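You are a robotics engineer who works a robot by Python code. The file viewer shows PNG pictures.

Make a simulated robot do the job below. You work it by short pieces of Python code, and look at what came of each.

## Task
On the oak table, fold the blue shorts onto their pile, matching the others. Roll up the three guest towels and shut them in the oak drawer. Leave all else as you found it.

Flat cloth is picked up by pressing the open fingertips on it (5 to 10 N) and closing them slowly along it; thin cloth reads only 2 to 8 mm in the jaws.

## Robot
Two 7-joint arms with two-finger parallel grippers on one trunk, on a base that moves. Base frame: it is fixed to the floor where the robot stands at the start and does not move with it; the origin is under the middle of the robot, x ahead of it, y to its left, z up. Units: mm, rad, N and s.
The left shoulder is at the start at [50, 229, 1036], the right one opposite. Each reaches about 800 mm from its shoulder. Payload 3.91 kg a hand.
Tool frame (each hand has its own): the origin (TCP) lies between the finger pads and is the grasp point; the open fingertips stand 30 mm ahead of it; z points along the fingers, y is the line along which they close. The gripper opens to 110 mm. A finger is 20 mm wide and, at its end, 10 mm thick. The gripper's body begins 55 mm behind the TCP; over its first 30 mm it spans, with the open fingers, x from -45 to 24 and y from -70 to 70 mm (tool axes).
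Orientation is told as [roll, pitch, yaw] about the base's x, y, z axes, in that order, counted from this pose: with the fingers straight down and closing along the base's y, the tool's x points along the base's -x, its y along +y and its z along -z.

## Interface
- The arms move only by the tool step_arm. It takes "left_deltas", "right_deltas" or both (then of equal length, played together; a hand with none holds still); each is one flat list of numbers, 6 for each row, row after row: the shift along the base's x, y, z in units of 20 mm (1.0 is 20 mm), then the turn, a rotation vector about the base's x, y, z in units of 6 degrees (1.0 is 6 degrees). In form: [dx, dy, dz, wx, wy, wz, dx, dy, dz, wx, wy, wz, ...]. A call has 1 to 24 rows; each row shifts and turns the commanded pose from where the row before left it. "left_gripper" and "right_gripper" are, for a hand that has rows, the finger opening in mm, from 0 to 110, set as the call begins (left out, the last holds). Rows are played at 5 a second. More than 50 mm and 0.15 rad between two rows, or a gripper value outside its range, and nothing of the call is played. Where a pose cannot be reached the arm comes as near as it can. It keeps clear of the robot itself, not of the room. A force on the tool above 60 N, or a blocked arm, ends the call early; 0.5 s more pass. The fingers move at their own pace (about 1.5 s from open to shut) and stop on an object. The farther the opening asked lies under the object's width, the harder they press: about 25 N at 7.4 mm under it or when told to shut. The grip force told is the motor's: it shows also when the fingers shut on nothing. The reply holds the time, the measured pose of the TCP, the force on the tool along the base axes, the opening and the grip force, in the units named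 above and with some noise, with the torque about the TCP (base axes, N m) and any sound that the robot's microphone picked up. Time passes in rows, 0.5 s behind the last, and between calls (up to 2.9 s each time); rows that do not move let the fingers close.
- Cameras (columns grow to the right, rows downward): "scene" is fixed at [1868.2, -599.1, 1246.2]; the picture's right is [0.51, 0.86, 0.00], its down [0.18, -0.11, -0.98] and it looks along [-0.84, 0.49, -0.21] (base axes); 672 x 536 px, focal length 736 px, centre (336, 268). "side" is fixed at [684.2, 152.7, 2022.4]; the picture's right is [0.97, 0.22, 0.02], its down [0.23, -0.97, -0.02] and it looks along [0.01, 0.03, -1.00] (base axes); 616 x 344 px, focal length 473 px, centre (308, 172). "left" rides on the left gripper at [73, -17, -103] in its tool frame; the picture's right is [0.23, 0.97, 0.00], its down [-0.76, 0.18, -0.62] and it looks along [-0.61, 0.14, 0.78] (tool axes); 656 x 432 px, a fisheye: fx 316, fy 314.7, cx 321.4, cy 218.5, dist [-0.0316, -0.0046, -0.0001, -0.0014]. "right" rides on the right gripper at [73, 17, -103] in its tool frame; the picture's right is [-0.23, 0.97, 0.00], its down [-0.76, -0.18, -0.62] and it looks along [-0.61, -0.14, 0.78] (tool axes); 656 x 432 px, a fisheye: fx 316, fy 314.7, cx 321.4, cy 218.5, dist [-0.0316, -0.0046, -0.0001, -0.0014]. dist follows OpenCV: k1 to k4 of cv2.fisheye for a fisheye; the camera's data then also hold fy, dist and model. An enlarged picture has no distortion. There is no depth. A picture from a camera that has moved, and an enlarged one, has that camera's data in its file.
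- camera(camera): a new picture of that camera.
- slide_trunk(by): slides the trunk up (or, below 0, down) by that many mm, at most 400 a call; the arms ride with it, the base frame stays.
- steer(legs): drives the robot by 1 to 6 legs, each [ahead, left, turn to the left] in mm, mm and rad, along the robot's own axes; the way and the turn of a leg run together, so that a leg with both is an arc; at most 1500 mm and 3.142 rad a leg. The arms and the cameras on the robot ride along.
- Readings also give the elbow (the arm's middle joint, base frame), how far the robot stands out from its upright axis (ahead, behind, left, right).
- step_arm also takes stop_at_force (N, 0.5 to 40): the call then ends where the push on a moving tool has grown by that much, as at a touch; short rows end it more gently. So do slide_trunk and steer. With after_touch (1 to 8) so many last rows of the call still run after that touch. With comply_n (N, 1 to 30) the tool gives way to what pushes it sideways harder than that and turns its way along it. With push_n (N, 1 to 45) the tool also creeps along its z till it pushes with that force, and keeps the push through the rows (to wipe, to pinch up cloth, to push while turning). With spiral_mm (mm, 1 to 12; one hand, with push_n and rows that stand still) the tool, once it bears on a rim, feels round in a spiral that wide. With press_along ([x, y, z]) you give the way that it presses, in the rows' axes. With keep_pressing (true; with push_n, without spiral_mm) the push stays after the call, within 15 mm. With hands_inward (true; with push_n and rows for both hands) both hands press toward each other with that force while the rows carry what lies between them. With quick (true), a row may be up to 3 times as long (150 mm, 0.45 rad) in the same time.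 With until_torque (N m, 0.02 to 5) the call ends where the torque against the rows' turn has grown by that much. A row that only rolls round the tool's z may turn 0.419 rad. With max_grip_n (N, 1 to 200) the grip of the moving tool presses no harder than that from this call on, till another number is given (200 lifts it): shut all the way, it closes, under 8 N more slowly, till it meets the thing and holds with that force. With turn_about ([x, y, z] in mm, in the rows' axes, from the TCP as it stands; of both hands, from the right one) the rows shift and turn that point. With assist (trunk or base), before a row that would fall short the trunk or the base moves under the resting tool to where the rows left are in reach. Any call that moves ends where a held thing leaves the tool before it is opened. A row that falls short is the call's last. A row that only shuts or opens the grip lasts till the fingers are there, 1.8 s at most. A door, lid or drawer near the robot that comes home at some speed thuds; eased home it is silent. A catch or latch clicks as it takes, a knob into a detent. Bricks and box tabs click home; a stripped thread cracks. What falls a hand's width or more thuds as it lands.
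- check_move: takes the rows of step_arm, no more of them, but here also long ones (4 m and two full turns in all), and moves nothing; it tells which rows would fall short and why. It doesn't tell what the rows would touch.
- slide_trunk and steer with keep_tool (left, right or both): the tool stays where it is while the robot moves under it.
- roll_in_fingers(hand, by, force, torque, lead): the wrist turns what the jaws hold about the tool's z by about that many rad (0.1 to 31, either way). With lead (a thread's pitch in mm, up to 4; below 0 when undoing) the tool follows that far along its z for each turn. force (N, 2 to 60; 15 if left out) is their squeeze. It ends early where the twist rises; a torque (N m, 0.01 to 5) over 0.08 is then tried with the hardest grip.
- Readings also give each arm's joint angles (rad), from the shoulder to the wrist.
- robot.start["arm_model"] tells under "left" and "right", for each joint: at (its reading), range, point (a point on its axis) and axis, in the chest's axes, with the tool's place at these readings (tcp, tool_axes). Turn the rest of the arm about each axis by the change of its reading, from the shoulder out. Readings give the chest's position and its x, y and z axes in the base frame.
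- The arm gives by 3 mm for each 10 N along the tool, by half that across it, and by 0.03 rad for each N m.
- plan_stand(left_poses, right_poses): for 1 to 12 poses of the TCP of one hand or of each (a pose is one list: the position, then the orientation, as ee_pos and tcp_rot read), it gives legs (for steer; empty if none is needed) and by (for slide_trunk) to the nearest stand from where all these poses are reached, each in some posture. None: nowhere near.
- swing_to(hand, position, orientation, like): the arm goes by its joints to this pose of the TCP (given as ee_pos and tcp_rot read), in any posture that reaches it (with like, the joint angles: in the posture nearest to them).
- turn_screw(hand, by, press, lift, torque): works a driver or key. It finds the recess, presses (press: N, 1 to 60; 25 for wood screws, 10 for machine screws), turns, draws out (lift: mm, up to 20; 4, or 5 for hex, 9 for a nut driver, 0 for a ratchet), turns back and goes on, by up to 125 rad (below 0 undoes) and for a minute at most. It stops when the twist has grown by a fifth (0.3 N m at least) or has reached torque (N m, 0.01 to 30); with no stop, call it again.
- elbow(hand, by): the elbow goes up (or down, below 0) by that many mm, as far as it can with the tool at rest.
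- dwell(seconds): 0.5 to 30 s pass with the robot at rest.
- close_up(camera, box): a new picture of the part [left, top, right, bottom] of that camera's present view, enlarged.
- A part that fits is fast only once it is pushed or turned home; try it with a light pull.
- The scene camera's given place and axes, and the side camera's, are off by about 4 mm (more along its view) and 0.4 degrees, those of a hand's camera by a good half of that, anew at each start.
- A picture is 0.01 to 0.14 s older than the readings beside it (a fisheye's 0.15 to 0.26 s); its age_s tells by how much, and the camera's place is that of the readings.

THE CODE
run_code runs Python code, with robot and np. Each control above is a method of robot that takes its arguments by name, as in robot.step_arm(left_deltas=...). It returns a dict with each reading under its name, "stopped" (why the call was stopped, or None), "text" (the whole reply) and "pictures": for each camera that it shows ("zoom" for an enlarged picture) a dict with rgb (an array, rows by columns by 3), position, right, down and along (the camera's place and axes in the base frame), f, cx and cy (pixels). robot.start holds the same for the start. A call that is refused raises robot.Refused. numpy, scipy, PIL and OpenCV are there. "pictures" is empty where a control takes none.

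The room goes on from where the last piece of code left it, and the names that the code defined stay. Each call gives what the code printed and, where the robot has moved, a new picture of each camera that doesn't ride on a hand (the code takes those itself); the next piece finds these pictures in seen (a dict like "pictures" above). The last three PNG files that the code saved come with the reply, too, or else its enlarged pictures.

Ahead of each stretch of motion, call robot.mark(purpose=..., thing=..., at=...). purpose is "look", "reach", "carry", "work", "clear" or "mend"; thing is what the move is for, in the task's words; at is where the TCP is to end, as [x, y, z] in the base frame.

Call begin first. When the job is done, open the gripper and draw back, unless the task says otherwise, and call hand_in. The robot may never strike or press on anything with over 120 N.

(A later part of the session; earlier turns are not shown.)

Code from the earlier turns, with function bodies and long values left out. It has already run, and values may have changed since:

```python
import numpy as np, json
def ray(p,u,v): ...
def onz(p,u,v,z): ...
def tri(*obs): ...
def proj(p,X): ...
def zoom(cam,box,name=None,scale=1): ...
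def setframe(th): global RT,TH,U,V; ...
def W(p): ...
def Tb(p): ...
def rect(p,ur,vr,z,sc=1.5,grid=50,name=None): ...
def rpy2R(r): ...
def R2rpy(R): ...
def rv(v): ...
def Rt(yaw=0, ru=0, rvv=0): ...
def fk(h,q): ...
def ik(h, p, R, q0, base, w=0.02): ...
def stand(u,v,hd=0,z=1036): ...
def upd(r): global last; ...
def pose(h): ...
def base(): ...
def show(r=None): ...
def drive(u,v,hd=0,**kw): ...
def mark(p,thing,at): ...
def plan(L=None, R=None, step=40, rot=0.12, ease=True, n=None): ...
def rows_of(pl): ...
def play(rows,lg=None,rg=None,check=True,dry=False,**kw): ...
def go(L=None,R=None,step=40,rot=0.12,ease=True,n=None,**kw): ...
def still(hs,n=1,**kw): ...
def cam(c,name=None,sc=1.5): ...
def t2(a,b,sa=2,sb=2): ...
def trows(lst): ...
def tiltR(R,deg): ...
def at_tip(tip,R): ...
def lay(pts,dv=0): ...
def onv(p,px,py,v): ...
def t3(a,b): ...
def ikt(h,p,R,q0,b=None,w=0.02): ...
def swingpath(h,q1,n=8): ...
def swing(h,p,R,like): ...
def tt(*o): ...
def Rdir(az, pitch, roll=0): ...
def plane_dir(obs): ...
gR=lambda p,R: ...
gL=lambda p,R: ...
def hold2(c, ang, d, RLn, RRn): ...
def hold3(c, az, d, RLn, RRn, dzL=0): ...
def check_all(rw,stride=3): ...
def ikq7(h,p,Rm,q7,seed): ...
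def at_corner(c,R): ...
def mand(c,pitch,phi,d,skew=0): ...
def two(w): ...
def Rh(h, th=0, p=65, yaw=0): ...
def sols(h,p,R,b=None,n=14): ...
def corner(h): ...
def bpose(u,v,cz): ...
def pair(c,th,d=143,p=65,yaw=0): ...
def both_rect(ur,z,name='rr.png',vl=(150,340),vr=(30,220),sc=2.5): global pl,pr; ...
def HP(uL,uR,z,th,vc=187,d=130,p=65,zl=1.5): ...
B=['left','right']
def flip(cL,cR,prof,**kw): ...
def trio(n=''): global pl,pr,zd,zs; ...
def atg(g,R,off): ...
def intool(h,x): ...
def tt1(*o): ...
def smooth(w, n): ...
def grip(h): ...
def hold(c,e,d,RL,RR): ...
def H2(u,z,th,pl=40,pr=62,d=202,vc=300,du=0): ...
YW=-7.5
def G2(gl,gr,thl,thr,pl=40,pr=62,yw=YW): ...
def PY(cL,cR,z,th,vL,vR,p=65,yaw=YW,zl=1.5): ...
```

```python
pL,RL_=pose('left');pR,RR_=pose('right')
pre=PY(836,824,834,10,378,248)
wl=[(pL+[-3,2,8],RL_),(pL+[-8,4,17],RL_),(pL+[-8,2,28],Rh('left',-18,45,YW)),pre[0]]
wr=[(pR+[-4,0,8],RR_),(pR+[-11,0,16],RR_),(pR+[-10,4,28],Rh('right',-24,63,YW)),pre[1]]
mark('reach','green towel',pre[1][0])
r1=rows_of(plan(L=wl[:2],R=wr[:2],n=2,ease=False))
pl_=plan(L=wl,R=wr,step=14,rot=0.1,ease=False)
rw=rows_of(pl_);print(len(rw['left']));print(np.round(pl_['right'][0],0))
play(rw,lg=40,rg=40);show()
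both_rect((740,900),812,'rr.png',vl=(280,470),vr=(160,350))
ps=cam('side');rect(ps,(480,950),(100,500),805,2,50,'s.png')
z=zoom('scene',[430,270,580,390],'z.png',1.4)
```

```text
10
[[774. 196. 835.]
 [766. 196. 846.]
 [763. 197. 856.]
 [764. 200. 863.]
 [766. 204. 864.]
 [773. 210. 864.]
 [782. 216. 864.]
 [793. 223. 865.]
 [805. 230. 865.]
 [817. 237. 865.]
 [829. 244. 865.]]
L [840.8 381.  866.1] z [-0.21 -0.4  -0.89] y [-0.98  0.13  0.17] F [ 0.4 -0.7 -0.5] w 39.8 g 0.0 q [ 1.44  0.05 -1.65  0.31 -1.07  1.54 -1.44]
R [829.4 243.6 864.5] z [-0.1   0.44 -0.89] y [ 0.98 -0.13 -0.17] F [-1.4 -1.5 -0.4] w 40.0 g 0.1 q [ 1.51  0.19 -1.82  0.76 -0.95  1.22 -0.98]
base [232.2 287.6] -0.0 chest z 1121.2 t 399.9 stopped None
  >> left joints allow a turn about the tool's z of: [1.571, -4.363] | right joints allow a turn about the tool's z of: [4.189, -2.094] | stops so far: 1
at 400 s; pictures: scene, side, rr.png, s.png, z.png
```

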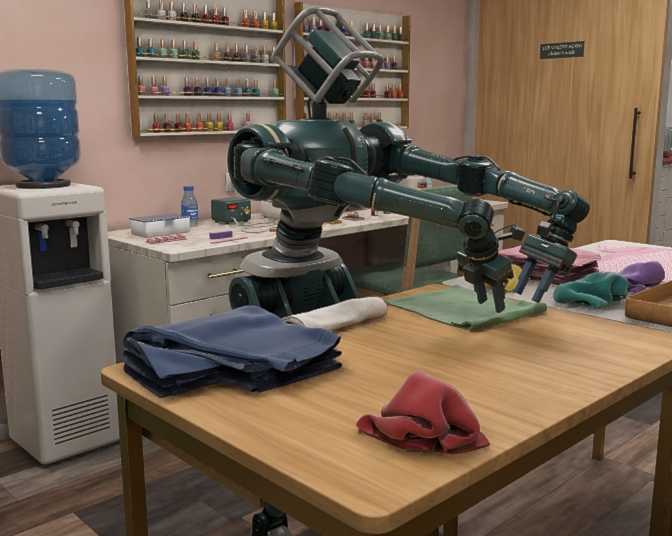

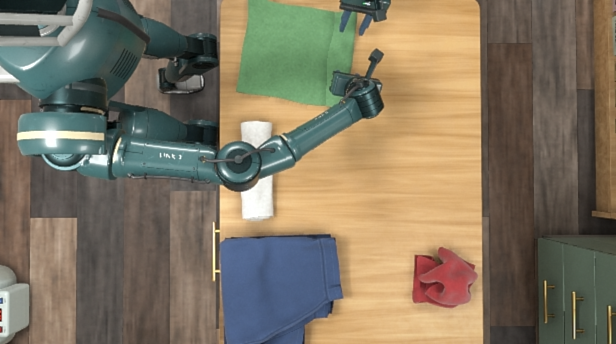

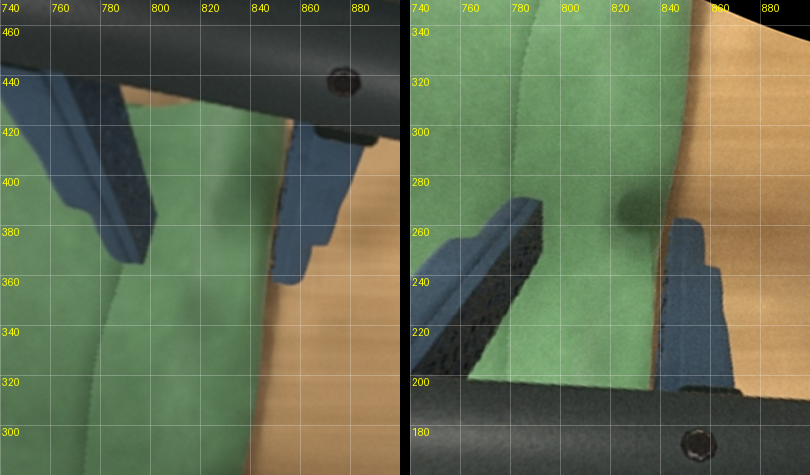

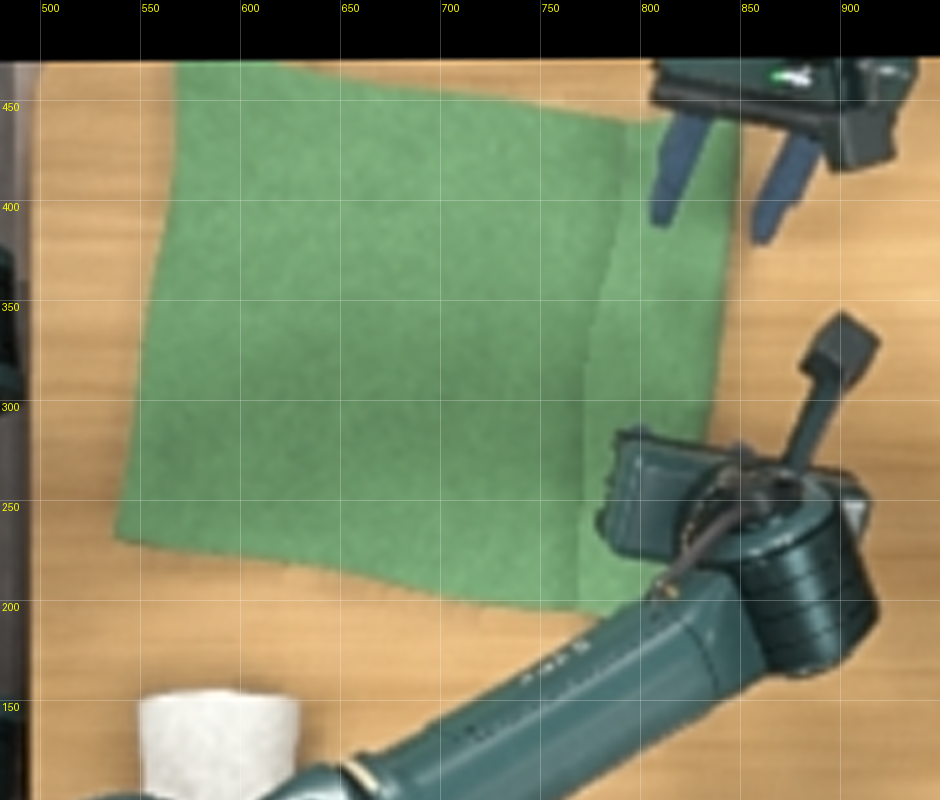

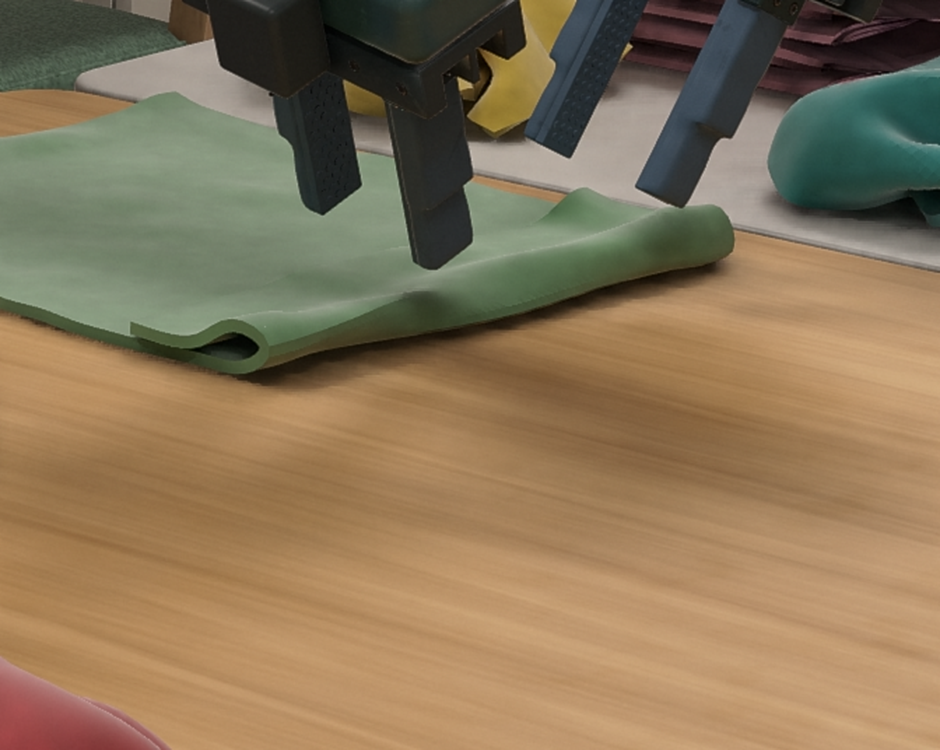

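```python
w=[PY(838,829,806,11,378,248)]
mark('reach','green towel',w[0][1][0])
go(**two(w),step=10,stop_at_force=5);show()
still(B,2,push_n=3.5,press_along=[0,0,-1])
print(corner('left').round(1),corner('right').round(1))
still(B,4,lg=0,rg=0,push_n=3.5,press_along=[0,0,-1]);show()
print(corner('left').round(1),corner('right').round(1))
both_rect((740,900),808,'rr.png',vl=(280,470),vr=(160,350))
z=zoom('scene',[430,270,580,390],'z.png',1.4)
```

```text
Traceback (most recent call last):
  File "code158", line 3, in <module>
    go(**two(w),step=10,stop_at_force=5);show()
    ~~^^^^^^^^^^^^^^^^^^^^^^^^^^^^^^^^^^
  File "code7", line 64, in go
    return play(rows_of(plan(L,R,step,rot,ease,n)),**kw)
  File "code7", line 56, in play
    if 'every row is in reach' not in t: raise RuntimeError('not played: '+t)
                                         ^^^^^^^^^^^^^^^^^^^^^^^^^^^^^^^^^^^^
RuntimeError: not played: left hand would fall short: row 2, 3, 4 (row 2: the arm is stretched; short by 3.0 mm and 0.0 rad; the last pose is in reach with the trunk moved by -100.0 mm; with assist the robot looks for a place from which the rows are in reach)
at 400 s; pictures: scene, side
```

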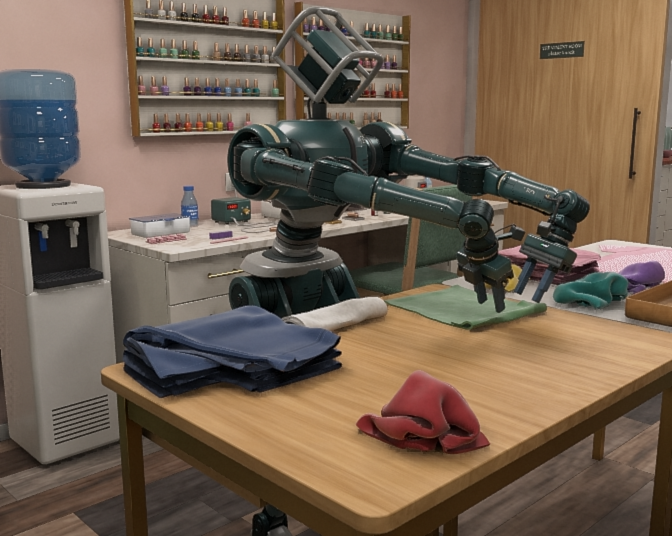

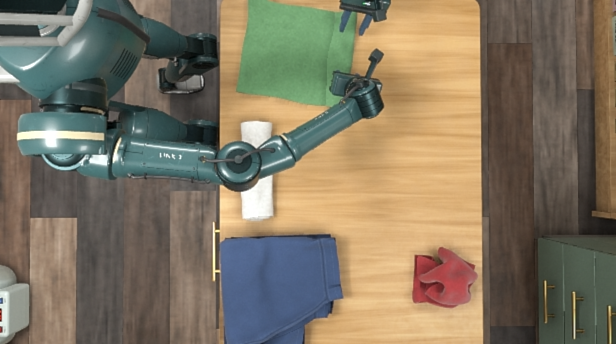

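```python
for th in (9,7,5,3):
    w=[(PY(838,829,803,th,378,248)[0],PY(838,829,803,11,378,248)[1])]
    print(th);go(**two(w),step=10,dry=True)
```

```text
9
5 rows: every row is in reach
7
5 rows: every row is in reach
5
5 rows: every row is in reach
3
5 rows: every row is in reach
at 400 s; pictures: scene, side
```

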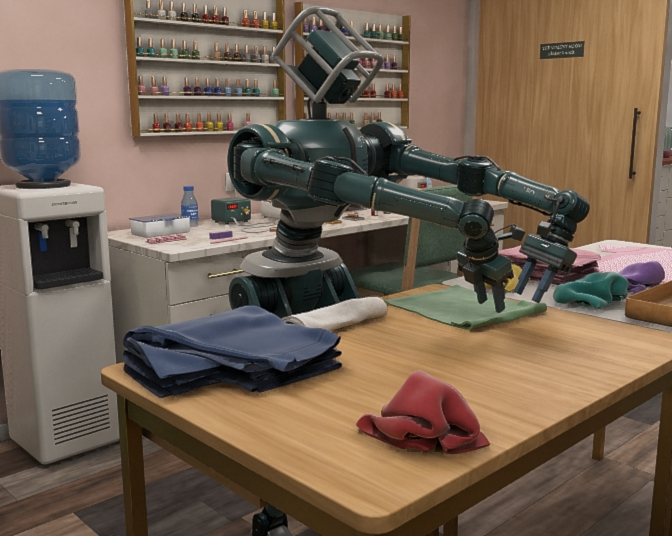

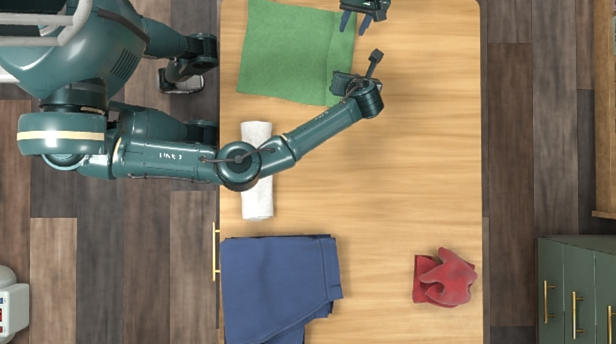

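```python
w=[(PY(838,829,805,7.5,378,248)[0],PY(838,829,806,11,378,248)[1])]
mark('reach','green towel',w[0][1][0])
go(**two(w),step=10,stop_at_force=5);show()
still(B,2,push_n=3.5,press_along=[0,0,-1])
print(corner('left').round(1),corner('right').round(1))
still(B,4,lg=0,rg=0,push_n=3.5,press_along=[0,0,-1]);show()
print(corner('left').round(1),corner('right').round(1))
both_rect((740,900),808,'rr.png',vl=(280,470),vr=(160,350))
z=zoom('scene',[430,270,580,390],'z.png',1.4)
```

```text
L [842.7 381.7 837.6] z [-0.17 -0.4  -0.9 ] y [-0.98  0.13  0.13] F [-0.1  0.2  0.1] w 39.8 g 0.0 q [ 1.4   0.06 -1.66  0.33 -1.09  1.46 -1.47]
R [833.4 243.5 836.7] z [-0.11  0.44 -0.89] y [ 0.97 -0.13 -0.19] F [ 0.4 -0.1  0.2] w 40.0 g 0.1 q [ 1.44  0.13 -1.81  0.62 -0.94  1.24 -1.05]
base [232.2 287.6] -0.0 chest z 1121.2 t 401.7 stopped None
  >> left joints allow a turn about the tool's z of: [1.571, -4.538] | right joints allow a turn about the tool's z of: [4.189, -1.92] | stops so far: 1
[838.3 378.6 804.4] [827.9 247.6 803.1]
L [842.2 380.1 836.9] z [-0.17 -0.41 -0.9 ] y [-0.98  0.13  0.13] F [-0.5 -1.5  3.6] w 5.5 g 24.8 q [ 1.39  0.05 -1.65  0.31 -1.08  1.46 -1.48]
R [833.4 243.6 835.4] z [-0.11  0.45 -0.89] y [ 0.97 -0.13 -0.19] F [-0.7  0.7  3.6] w 5.1 g 25.3 q [ 1.44  0.12 -1.81  0.61 -0.94  1.24 -1.06]
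base [232.2 287.6] -0.0 chest z 1121.2 t 403.9 stopped None
  >> left joints allow a turn about the tool's z of: [1.396, -4.538] | right joints allow a turn about the tool's z of: [4.189, -1.92] | stops so far: 1
[837.6 377.  805.8] [828.  248.2 804.6]
at 404 s; pictures: scene, side, rr.png, z.png
```

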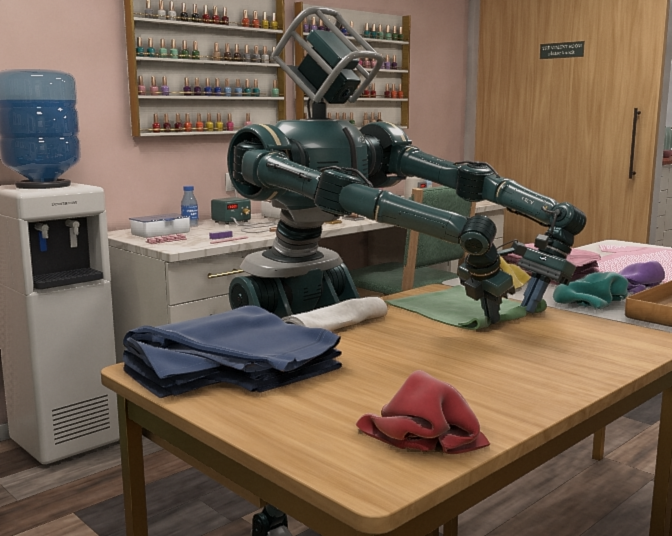

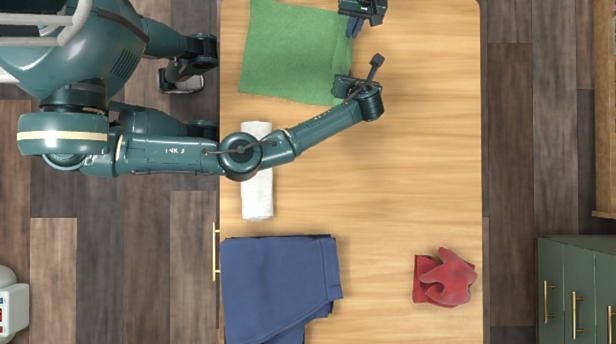

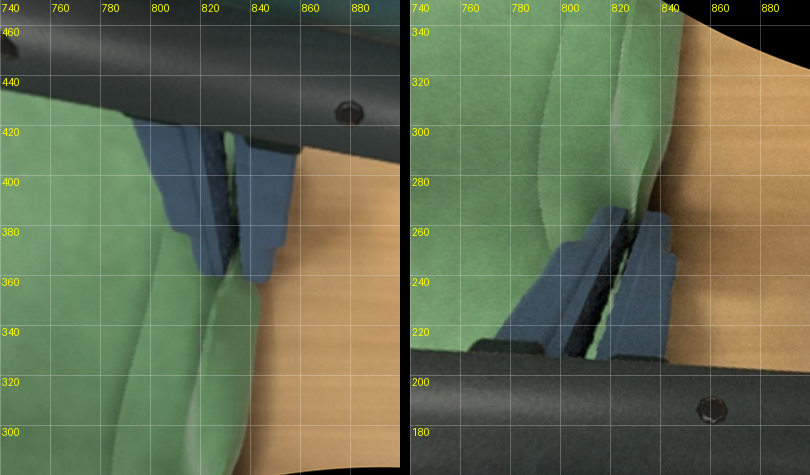

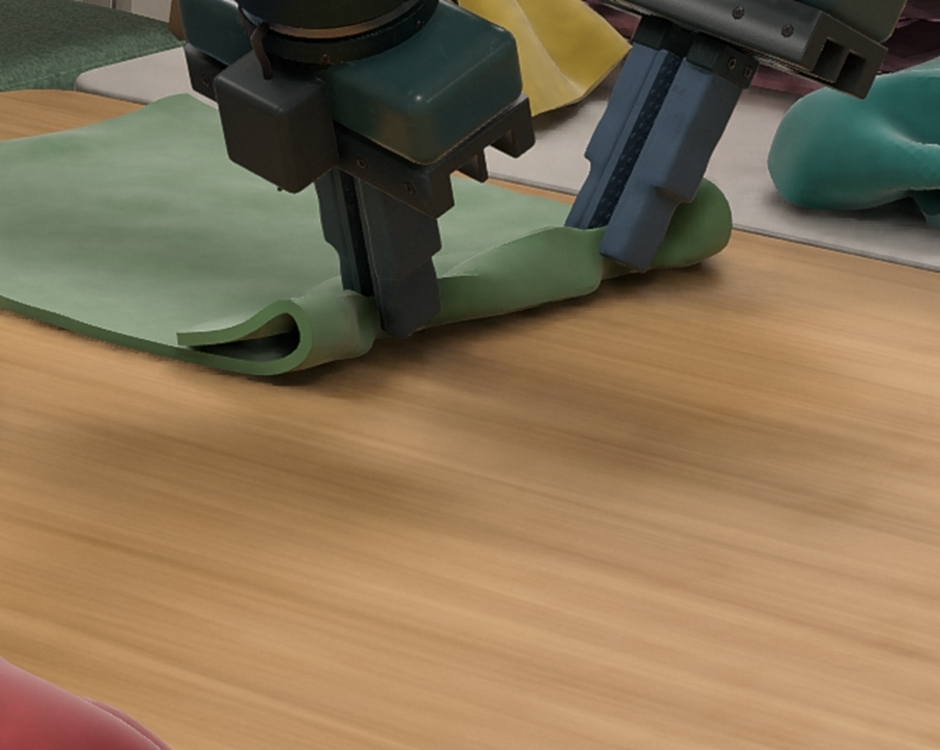

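```python
def flipY(cL,cR,prof,yaw=YW,p=65,zl=1.5,dyaw=None):
    a=np.radians(yaw);e=np.array([-np.cos(a),-np.sin(a)])
    out=[]
    for t,z,th in prof:
        l=np.array(cL[:2])+e*t;r=np.array(cR[:2])+e*t
        out.append((at_corner([l[0],l[1],z+zl],Rh('left',th,p,yaw)),at_corner([r[0],r[1],z],Rh('right',th,p,yaw))))
    return out
cL0=corner('left');cR0=corner('right')
w=flipY(cL0,cR0,[(7,820,0),(19,828,-28),(32,829,-32),(47,829,-36)],yaw=-8.5)
mark('work','green towel',w[-1][1][0])
go(**two(w),step=10,rot=0.1);show()
both_rect((720,880),808,'rr.png',vl=(280,470),vr=(160,350))
z=zoom('scene',[410,270,560,390],'z.png',1.4)
```

```text
L [773.9 391.7 853.7] z [ 0.47 -0.5  -0.73] y [-0.8   0.12 -0.59] F [-0.5 -0.4  0. ] w 5.3 g 25.0 q [ 1.47  0.75 -1.84  1.74 -1.98  0.53 -0.67]
R [763.3 254.  852. ] z [ 0.59  0.34 -0.74] y [ 0.8  -0.12  0.59] F [ 2.2  1.3 -0.3] w 4.4 g 25.5 q [ 1.66  0.46 -2.1   1.79 -2.46  0.7   0.33]
base [232.2 287.6] -0.0 chest z 1120.6 t 406.8 stopped None
  >> left joints allow a turn about the tool's z of: [3.665, -4.712] | right joints allow a turn about the tool's z of: [3.84, -4.014] | stops so far: 1
at 407 s; pictures: scene, side, rr.png, z.png
```

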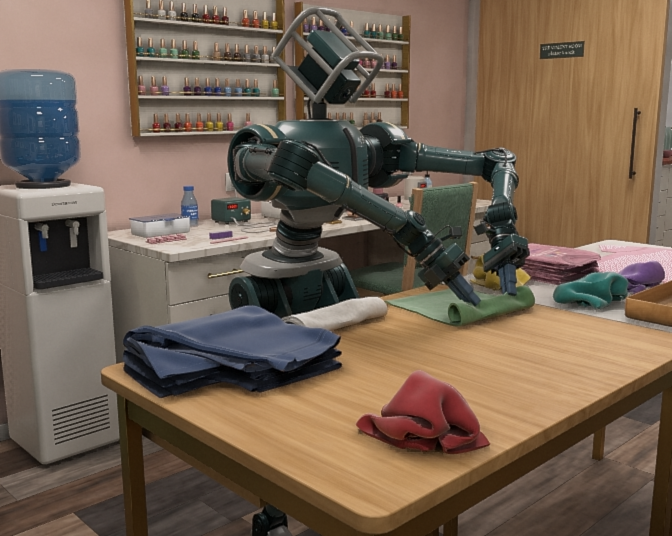

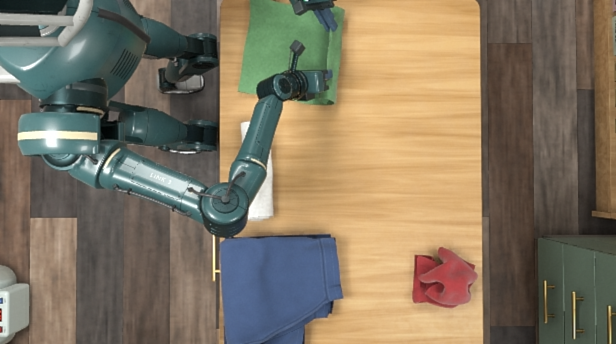

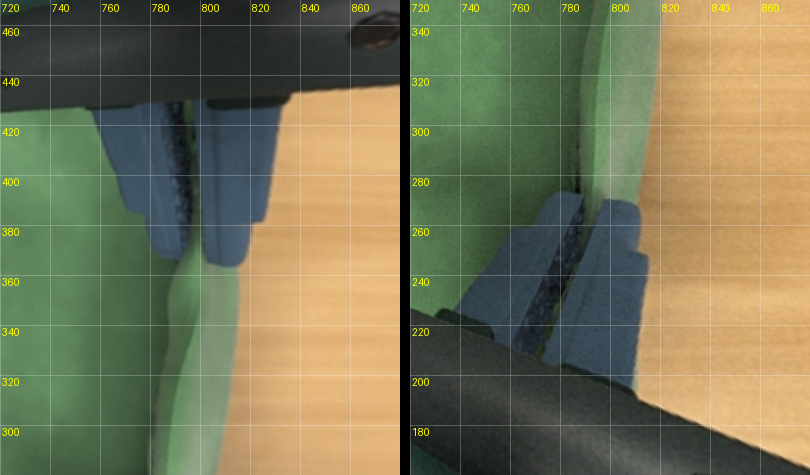

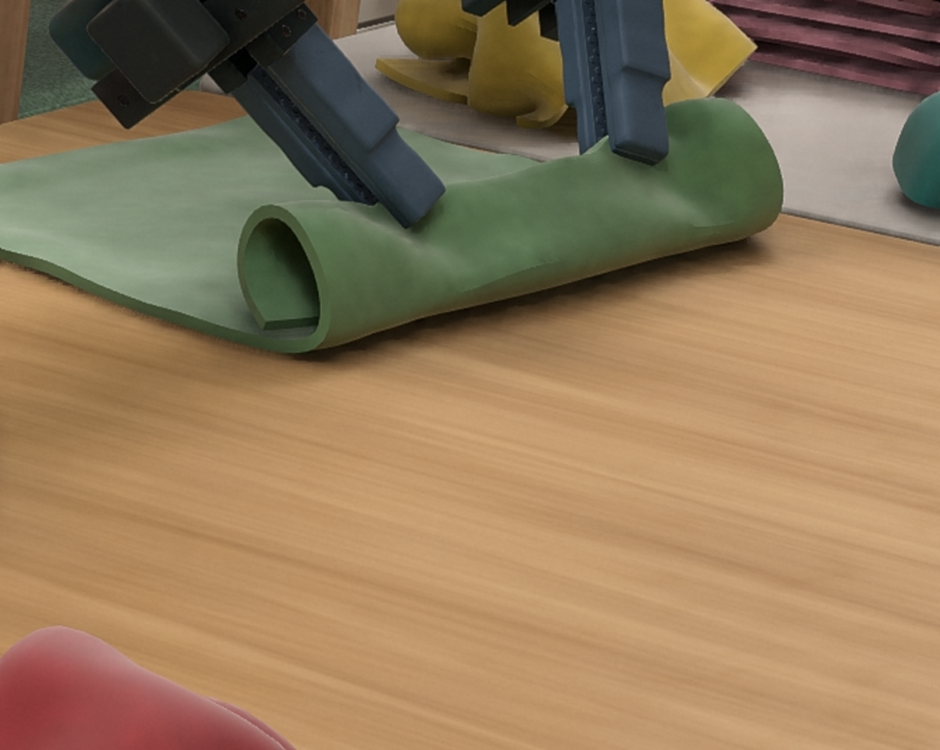

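```python
w=flipY(cL0,cR0,[(64,825,-39),(79,819,-40),(88,815,-40)],yaw=-8.5)
mark('work','green towel',w[-1][1][0])
go(**two(w),step=10,rot=0.1);show()
both_rect((680,840),808,'rr.png',vl=(280,470),vr=(160,350))
z=zoom('scene',[400,270,550,390],'z.png',1.4)
ps=cam('side');rect(ps,(480,950),(100,500),805,2,50,'s.png')
```

```text
L [731.5 395.5 840.6] z [ 0.51 -0.5  -0.69] y [-0.76  0.11 -0.64] F [-0.2  0.7  0.2] w 5.1 g 25.1 q [ 1.33  0.86 -1.77  1.92 -2.34  0.55 -0.43]
R [719.9 260.1 838.6] z [ 0.64  0.33 -0.69] y [ 0.76 -0.11  0.64] F [ 2.6  1.1 -0.5] w 4.4 g 25.2 q [ 1.56  0.48 -2.07  1.95 -2.72  0.88  0.47]
base [232.2 287.6] -0.0 chest z 1120.6 t 408.5 stopped None
  >> left joints allow a turn about the tool's z of: [3.316, -4.712] | right joints allow a turn about the tool's z of: [3.491, -4.014] | stops so far: 1
at 408 s; pictures: scene, side, rr.png, z.png, s.png
```

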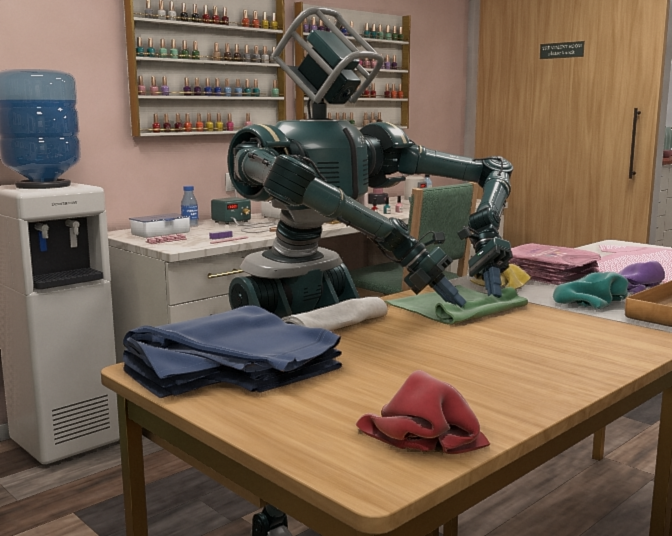

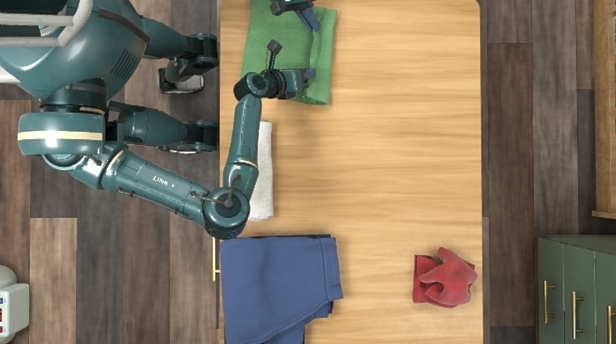

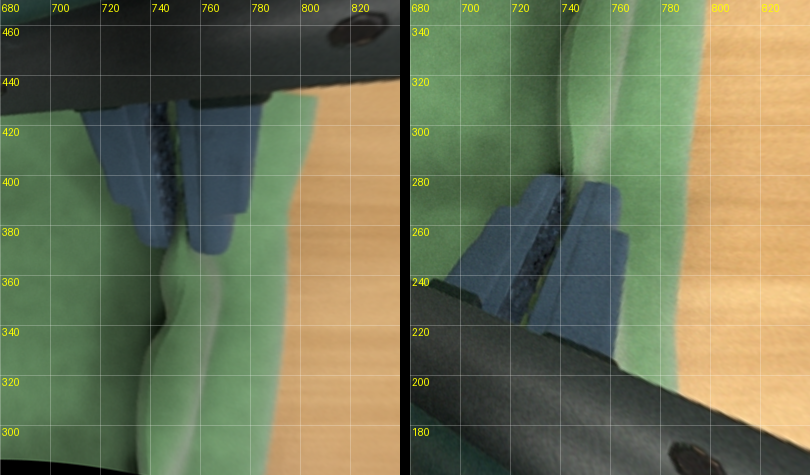

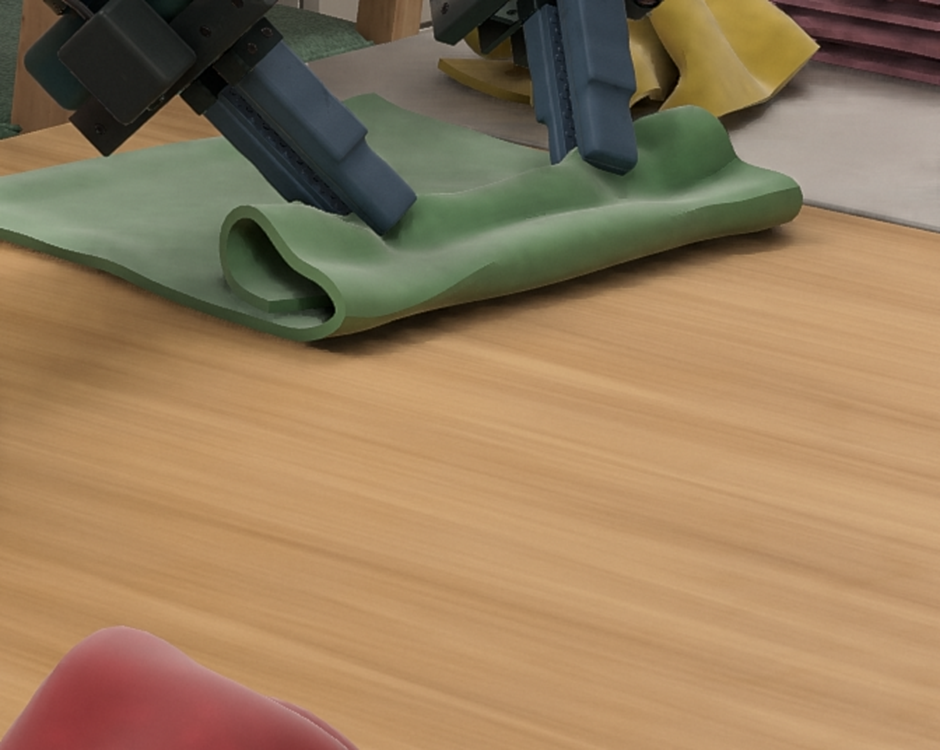

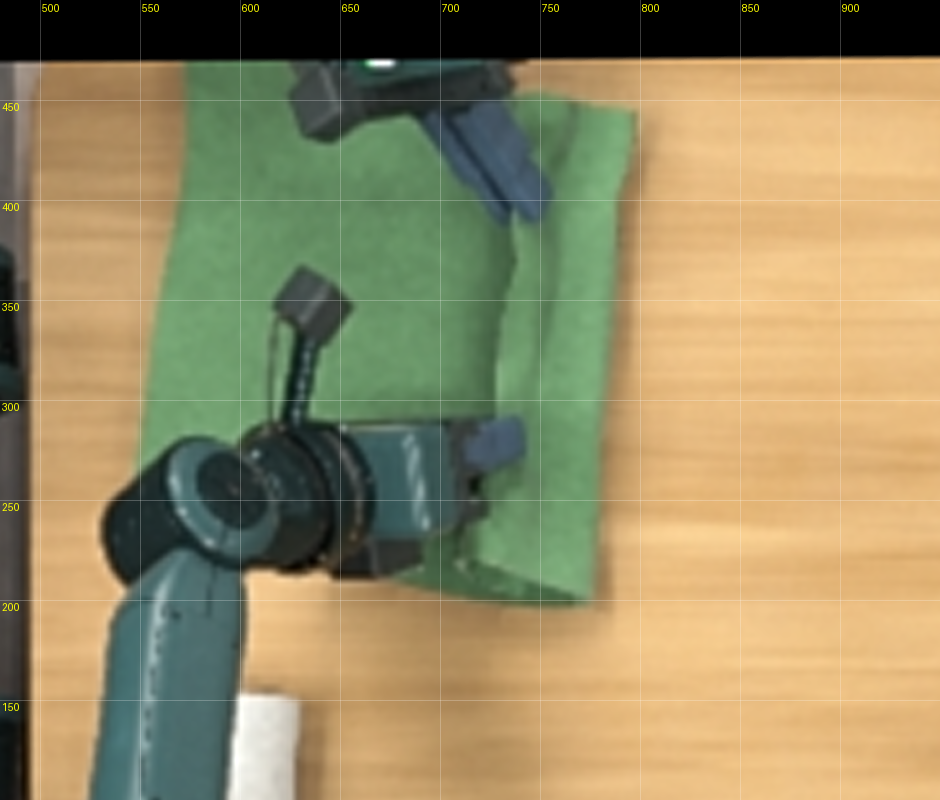

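```python
cL1=corner('left');cR1=corner('right');print(cL1,cR1)
w=flipY(cL1,cR1,[(6,822,-39),(15,828,-33),(20,834,-24),(10,846,-10),(-20,846,8),(-37,838,17)],yaw=-8.5)
mark('reach','green towel',w[-1][1][0])
go(**two(w),step=14,rot=0.12,ease=False,lg=45,rg=45);show()
print(corner('left'),corner('right'))
both_rect((690,850),812,'rr.png',vl=(280,470),vr=(160,350))
z=zoom('scene',[400,270,550,390],'z.png',1.4)
ps=cam('side');rect(ps,(480,950),(100,500),812,2,50,'s.png')
```

```text
[750.9  388.93 816.53] [740.39 260.71 814.54]
L [795.8 385.9 869.9] z [-0.32 -0.38 -0.87] y [-0.95  0.15  0.29] F [-0.1  0.   0.4] w 45.1 g 0.0 q [ 1.47  0.24 -1.72  0.71 -1.    1.53 -1.25]
R [784.8 251.3 868.8] z [-0.2   0.45 -0.87] y [ 0.95 -0.14 -0.29] F [-0.1 -0.1  0. ] w 44.4 g 0.1 q [ 1.52  0.28 -1.81  0.97 -0.93  1.23 -0.83]
base [232.2 287.6] -0.0 chest z 1120.7 t 411.0 stopped None
  >> left joints allow a turn about the tool's z of: [1.745, -4.363] | right joints allow a turn about the tool's z of: [4.189, -2.269] | stops so far: 1
[786.21 383.67 839.84] [776.2  256.12 838.75]
at 411 s; pictures: scene, side, rr.png, z.png, s.png
```

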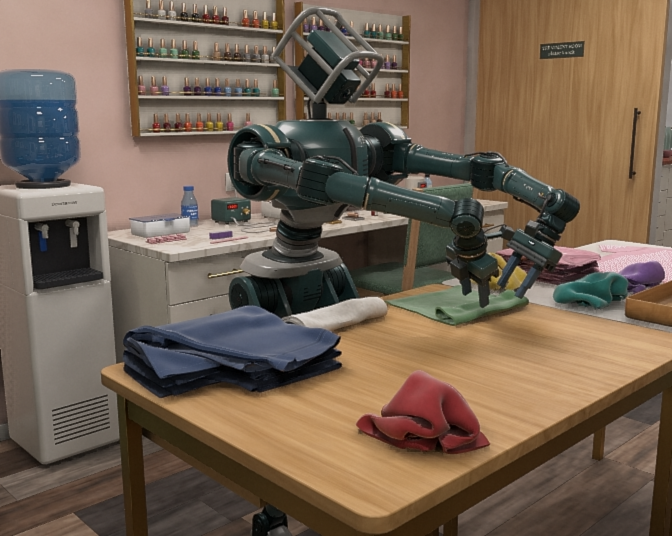

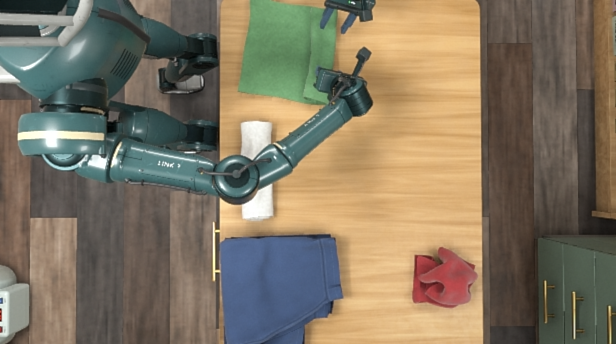

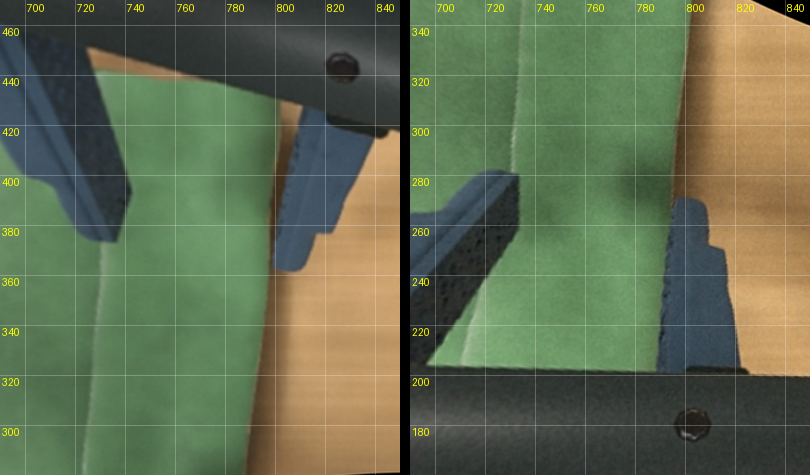

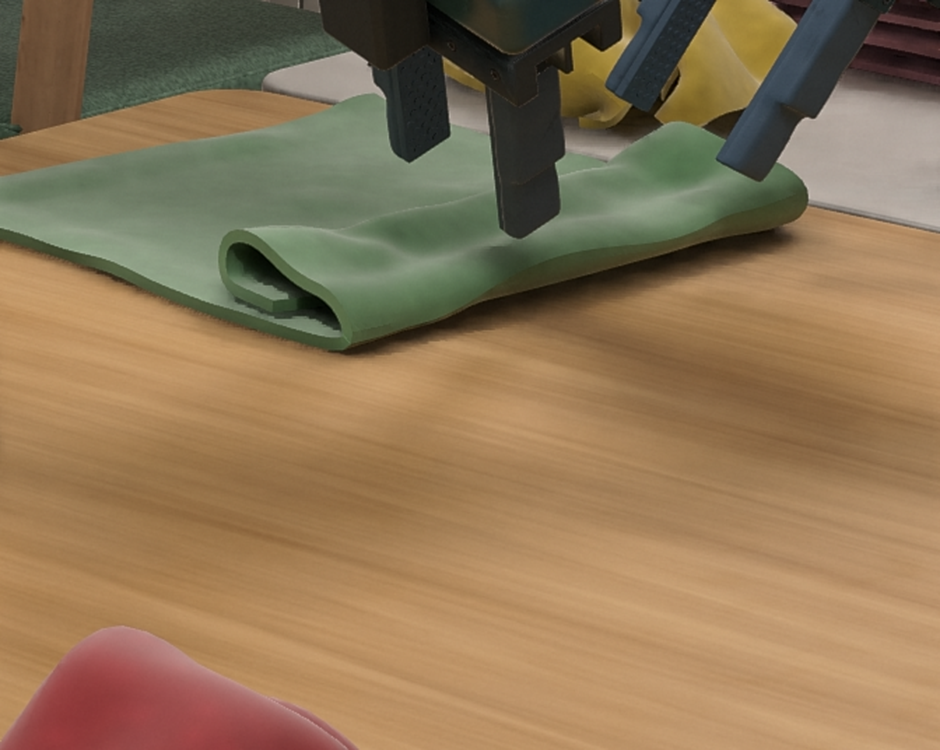

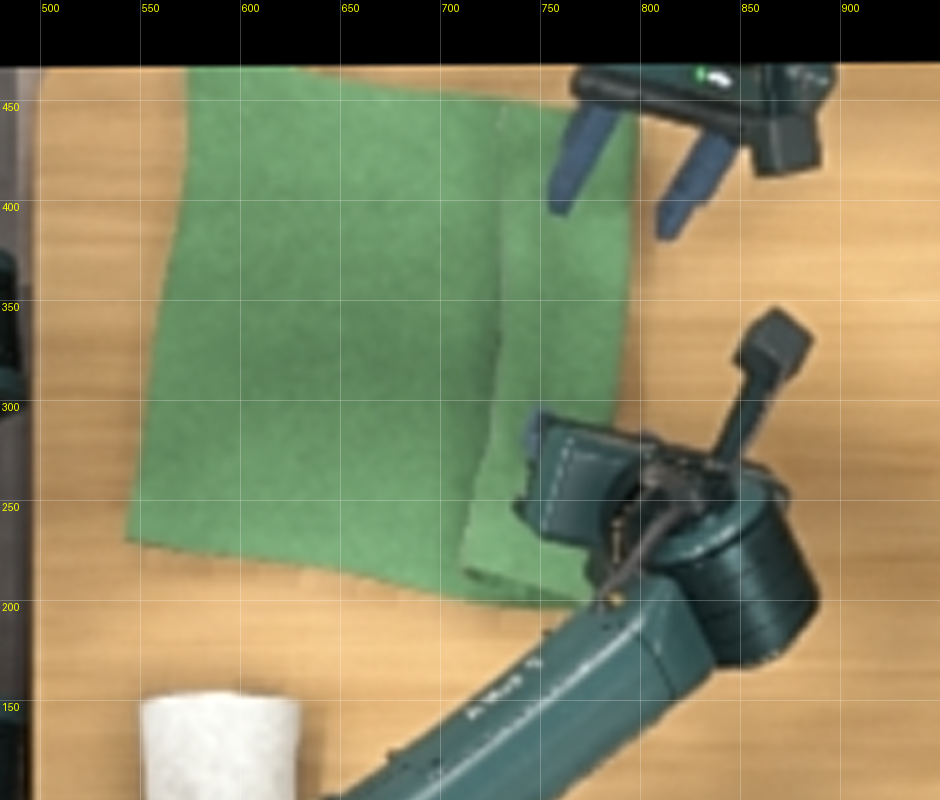

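```python
w=[PY(770,762,830,5,386,258,yaw=-7),PY(766,759,804,1,386,258,yaw=-7)]
mark('work','green towel',w[-1][1][0])
go(**two(w),step=9,rot=0.1,lg=80,rg=80,stop_at_force=5);show()
print(corner('left'),corner('right'))
both_rect((690,850),806,'rr.png',vl=(280,470),vr=(160,350))
z=zoom('scene',[400,270,550,390],'z.png',1.4)
```

```text
L [767.9 389.5 836.9] z [-0.07 -0.41 -0.91] y [-0.99  0.12  0.02] F [-0.1  0.1  0.3] w 80.0 g 0.2 q [ 1.49  0.52 -1.8   1.28 -1.16  1.07 -1.07]
R [760.3 254.5 834.6] z [ 0.03  0.42 -0.91] y [ 0.99 -0.13 -0.02] F [ 0.9  0.2 -0.1] w 80.3 g 0.1 q [ 1.58  0.39 -1.96  1.36 -1.18  0.84 -0.65]
base [232.2 287.6] -0.0 chest z 1117.9 t 413.8 stopped None
  >> left joints allow a turn about the tool's z of: [1.92, -4.363] | right joints allow a turn about the tool's z of: [4.014, -2.269] | stops so far: 1
[766.91 386.14 805.47] [760.07 258.11 803.18]
at 414 s; pictures: scene, side, rr.png, z.png
```

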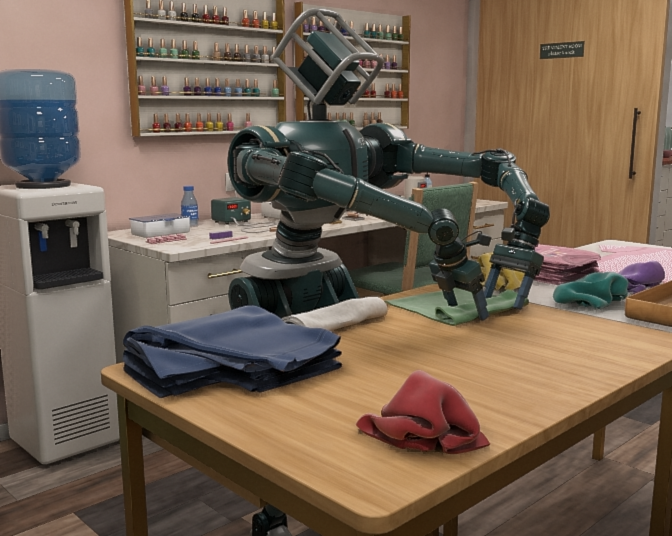

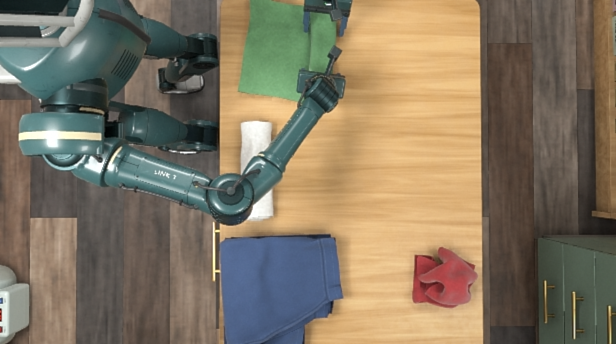

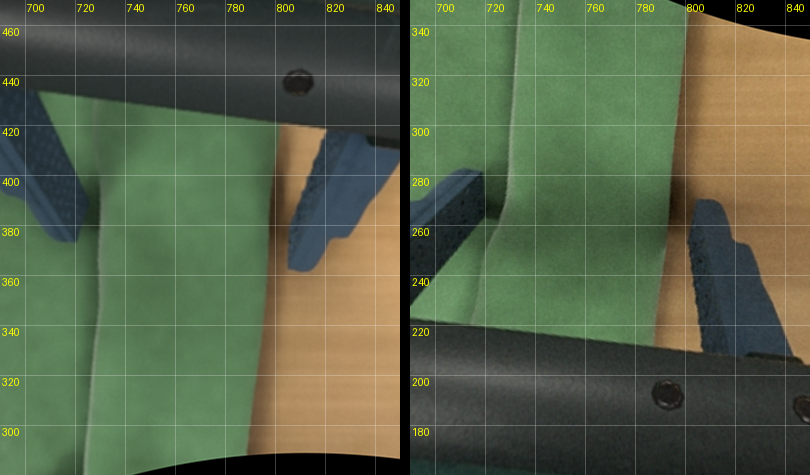

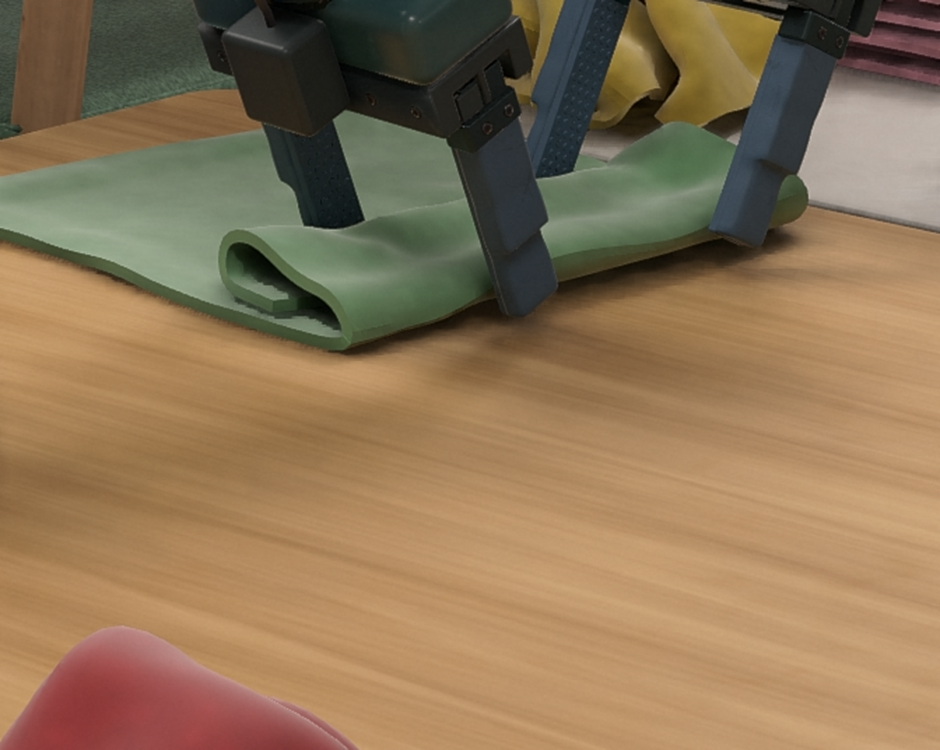

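```python
rw=trows([[6,-0.7,0],[4,-0.5,0],[1,0,0]])
play(dict(left=rw,right=rw),lg=38,rg=38);show()
both_rect((690,850),812,'rr.png',vl=(280,470),vr=(160,350))
z=zoom('scene',[400,270,550,390],'z.png',1.4)
```

```text
L [778.6 388.6 837.2] z [-0.06 -0.41 -0.91] y [-0.99  0.12  0.02] F [-0.3 -0.2  1.3] w 38.4 g 0.7 q [ 1.48  0.49 -1.79  1.22 -1.15  1.09 -1.1 ]
R [771.3 253.1 835.4] z [ 0.04  0.42 -0.91] y [ 0.99 -0.12 -0.01] F [0.6 0.7 0.5] w 28.5 g 0.4 q [ 1.57  0.38 -1.95  1.31 -1.17  0.86 -0.69]
base [232.2 287.6] -0.0 chest z 1117.9 t 414.8 stopped None
  >> left joints allow a turn about the tool's z of: [1.92, -4.538] | right joints allow a turn about the tool's z of: [4.014, -2.269] | stops so far: 1
at 415 s; pictures: scene, side, rr.png, z.png
```

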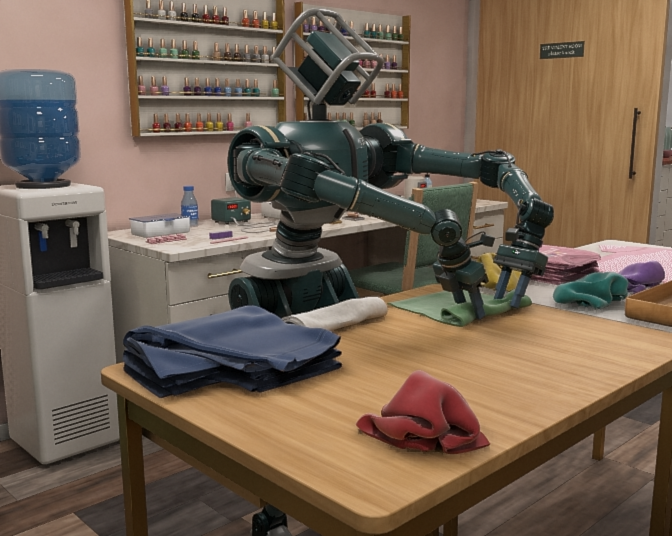

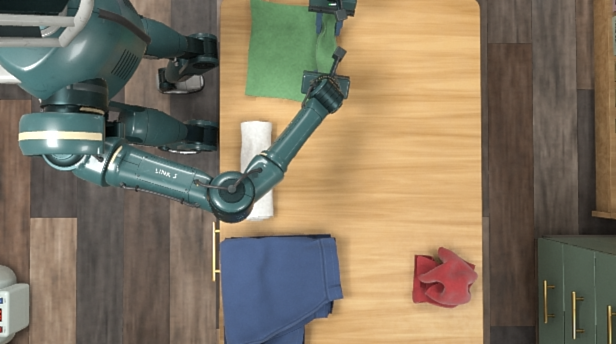

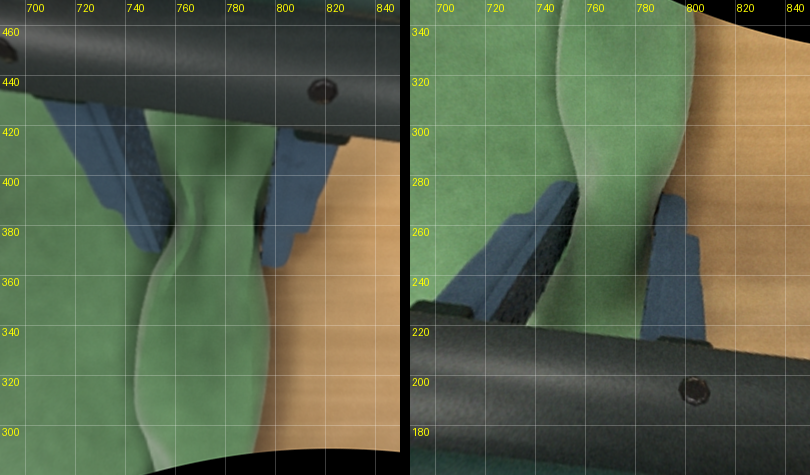

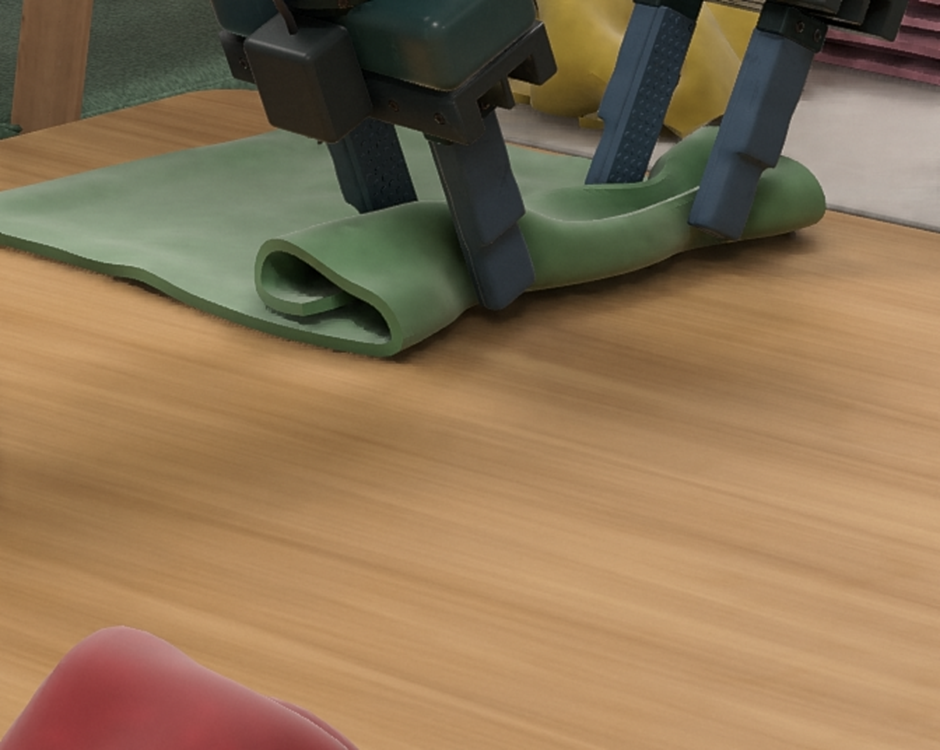

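```python
w=[PY(776,769,812,1,385,257,yaw=-7),PY(779,772,832,5,385,257,yaw=-7),PY(795,788,840,15,384,255,yaw=-7)]
mark('reach','green towel',w[-1][1][0])
go(**two(w),step=11,rot=0.1,lg=66,rg=66);show()
print(corner('left'),corner('right'))
both_rect((690,850),812,'rr.png',vl=(280,470),vr=(160,350))
z=zoom('scene',[400,270,550,390],'z.png',1.4)
ps=cam('side');rect(ps,(480,950),(100,500),812,2,50,'s.png')
```

```text
L [803.8 386.6 871.9] z [-0.29 -0.4  -0.87] y [-0.96  0.12  0.26] F [-0.2  0.3  0.1] w 66.2 g 0.0 q [ 1.49  0.26 -1.73  0.72 -0.98  1.49 -1.23]
R [795.7 250.  869.3] z [-0.18  0.45 -0.87] y [ 0.96 -0.12 -0.26] F [ 0.1  0.2 -0.1] w 65.8 g 0.0 q [ 1.53  0.26 -1.82  0.92 -0.93  1.24 -0.88]
base [232.2 287.6] -0.0 chest z 1117.9 t 416.8 stopped None
  >> left joints allow a turn about the tool's z of: [1.745, -4.363] | right joints allow a turn about the tool's z of: [4.189, -2.094] | stops so far: 1
[795.26 383.78 841.59] [788.03 254.6  838.96]
at 417 s; pictures: scene, side, rr.png, z.png, s.png
```

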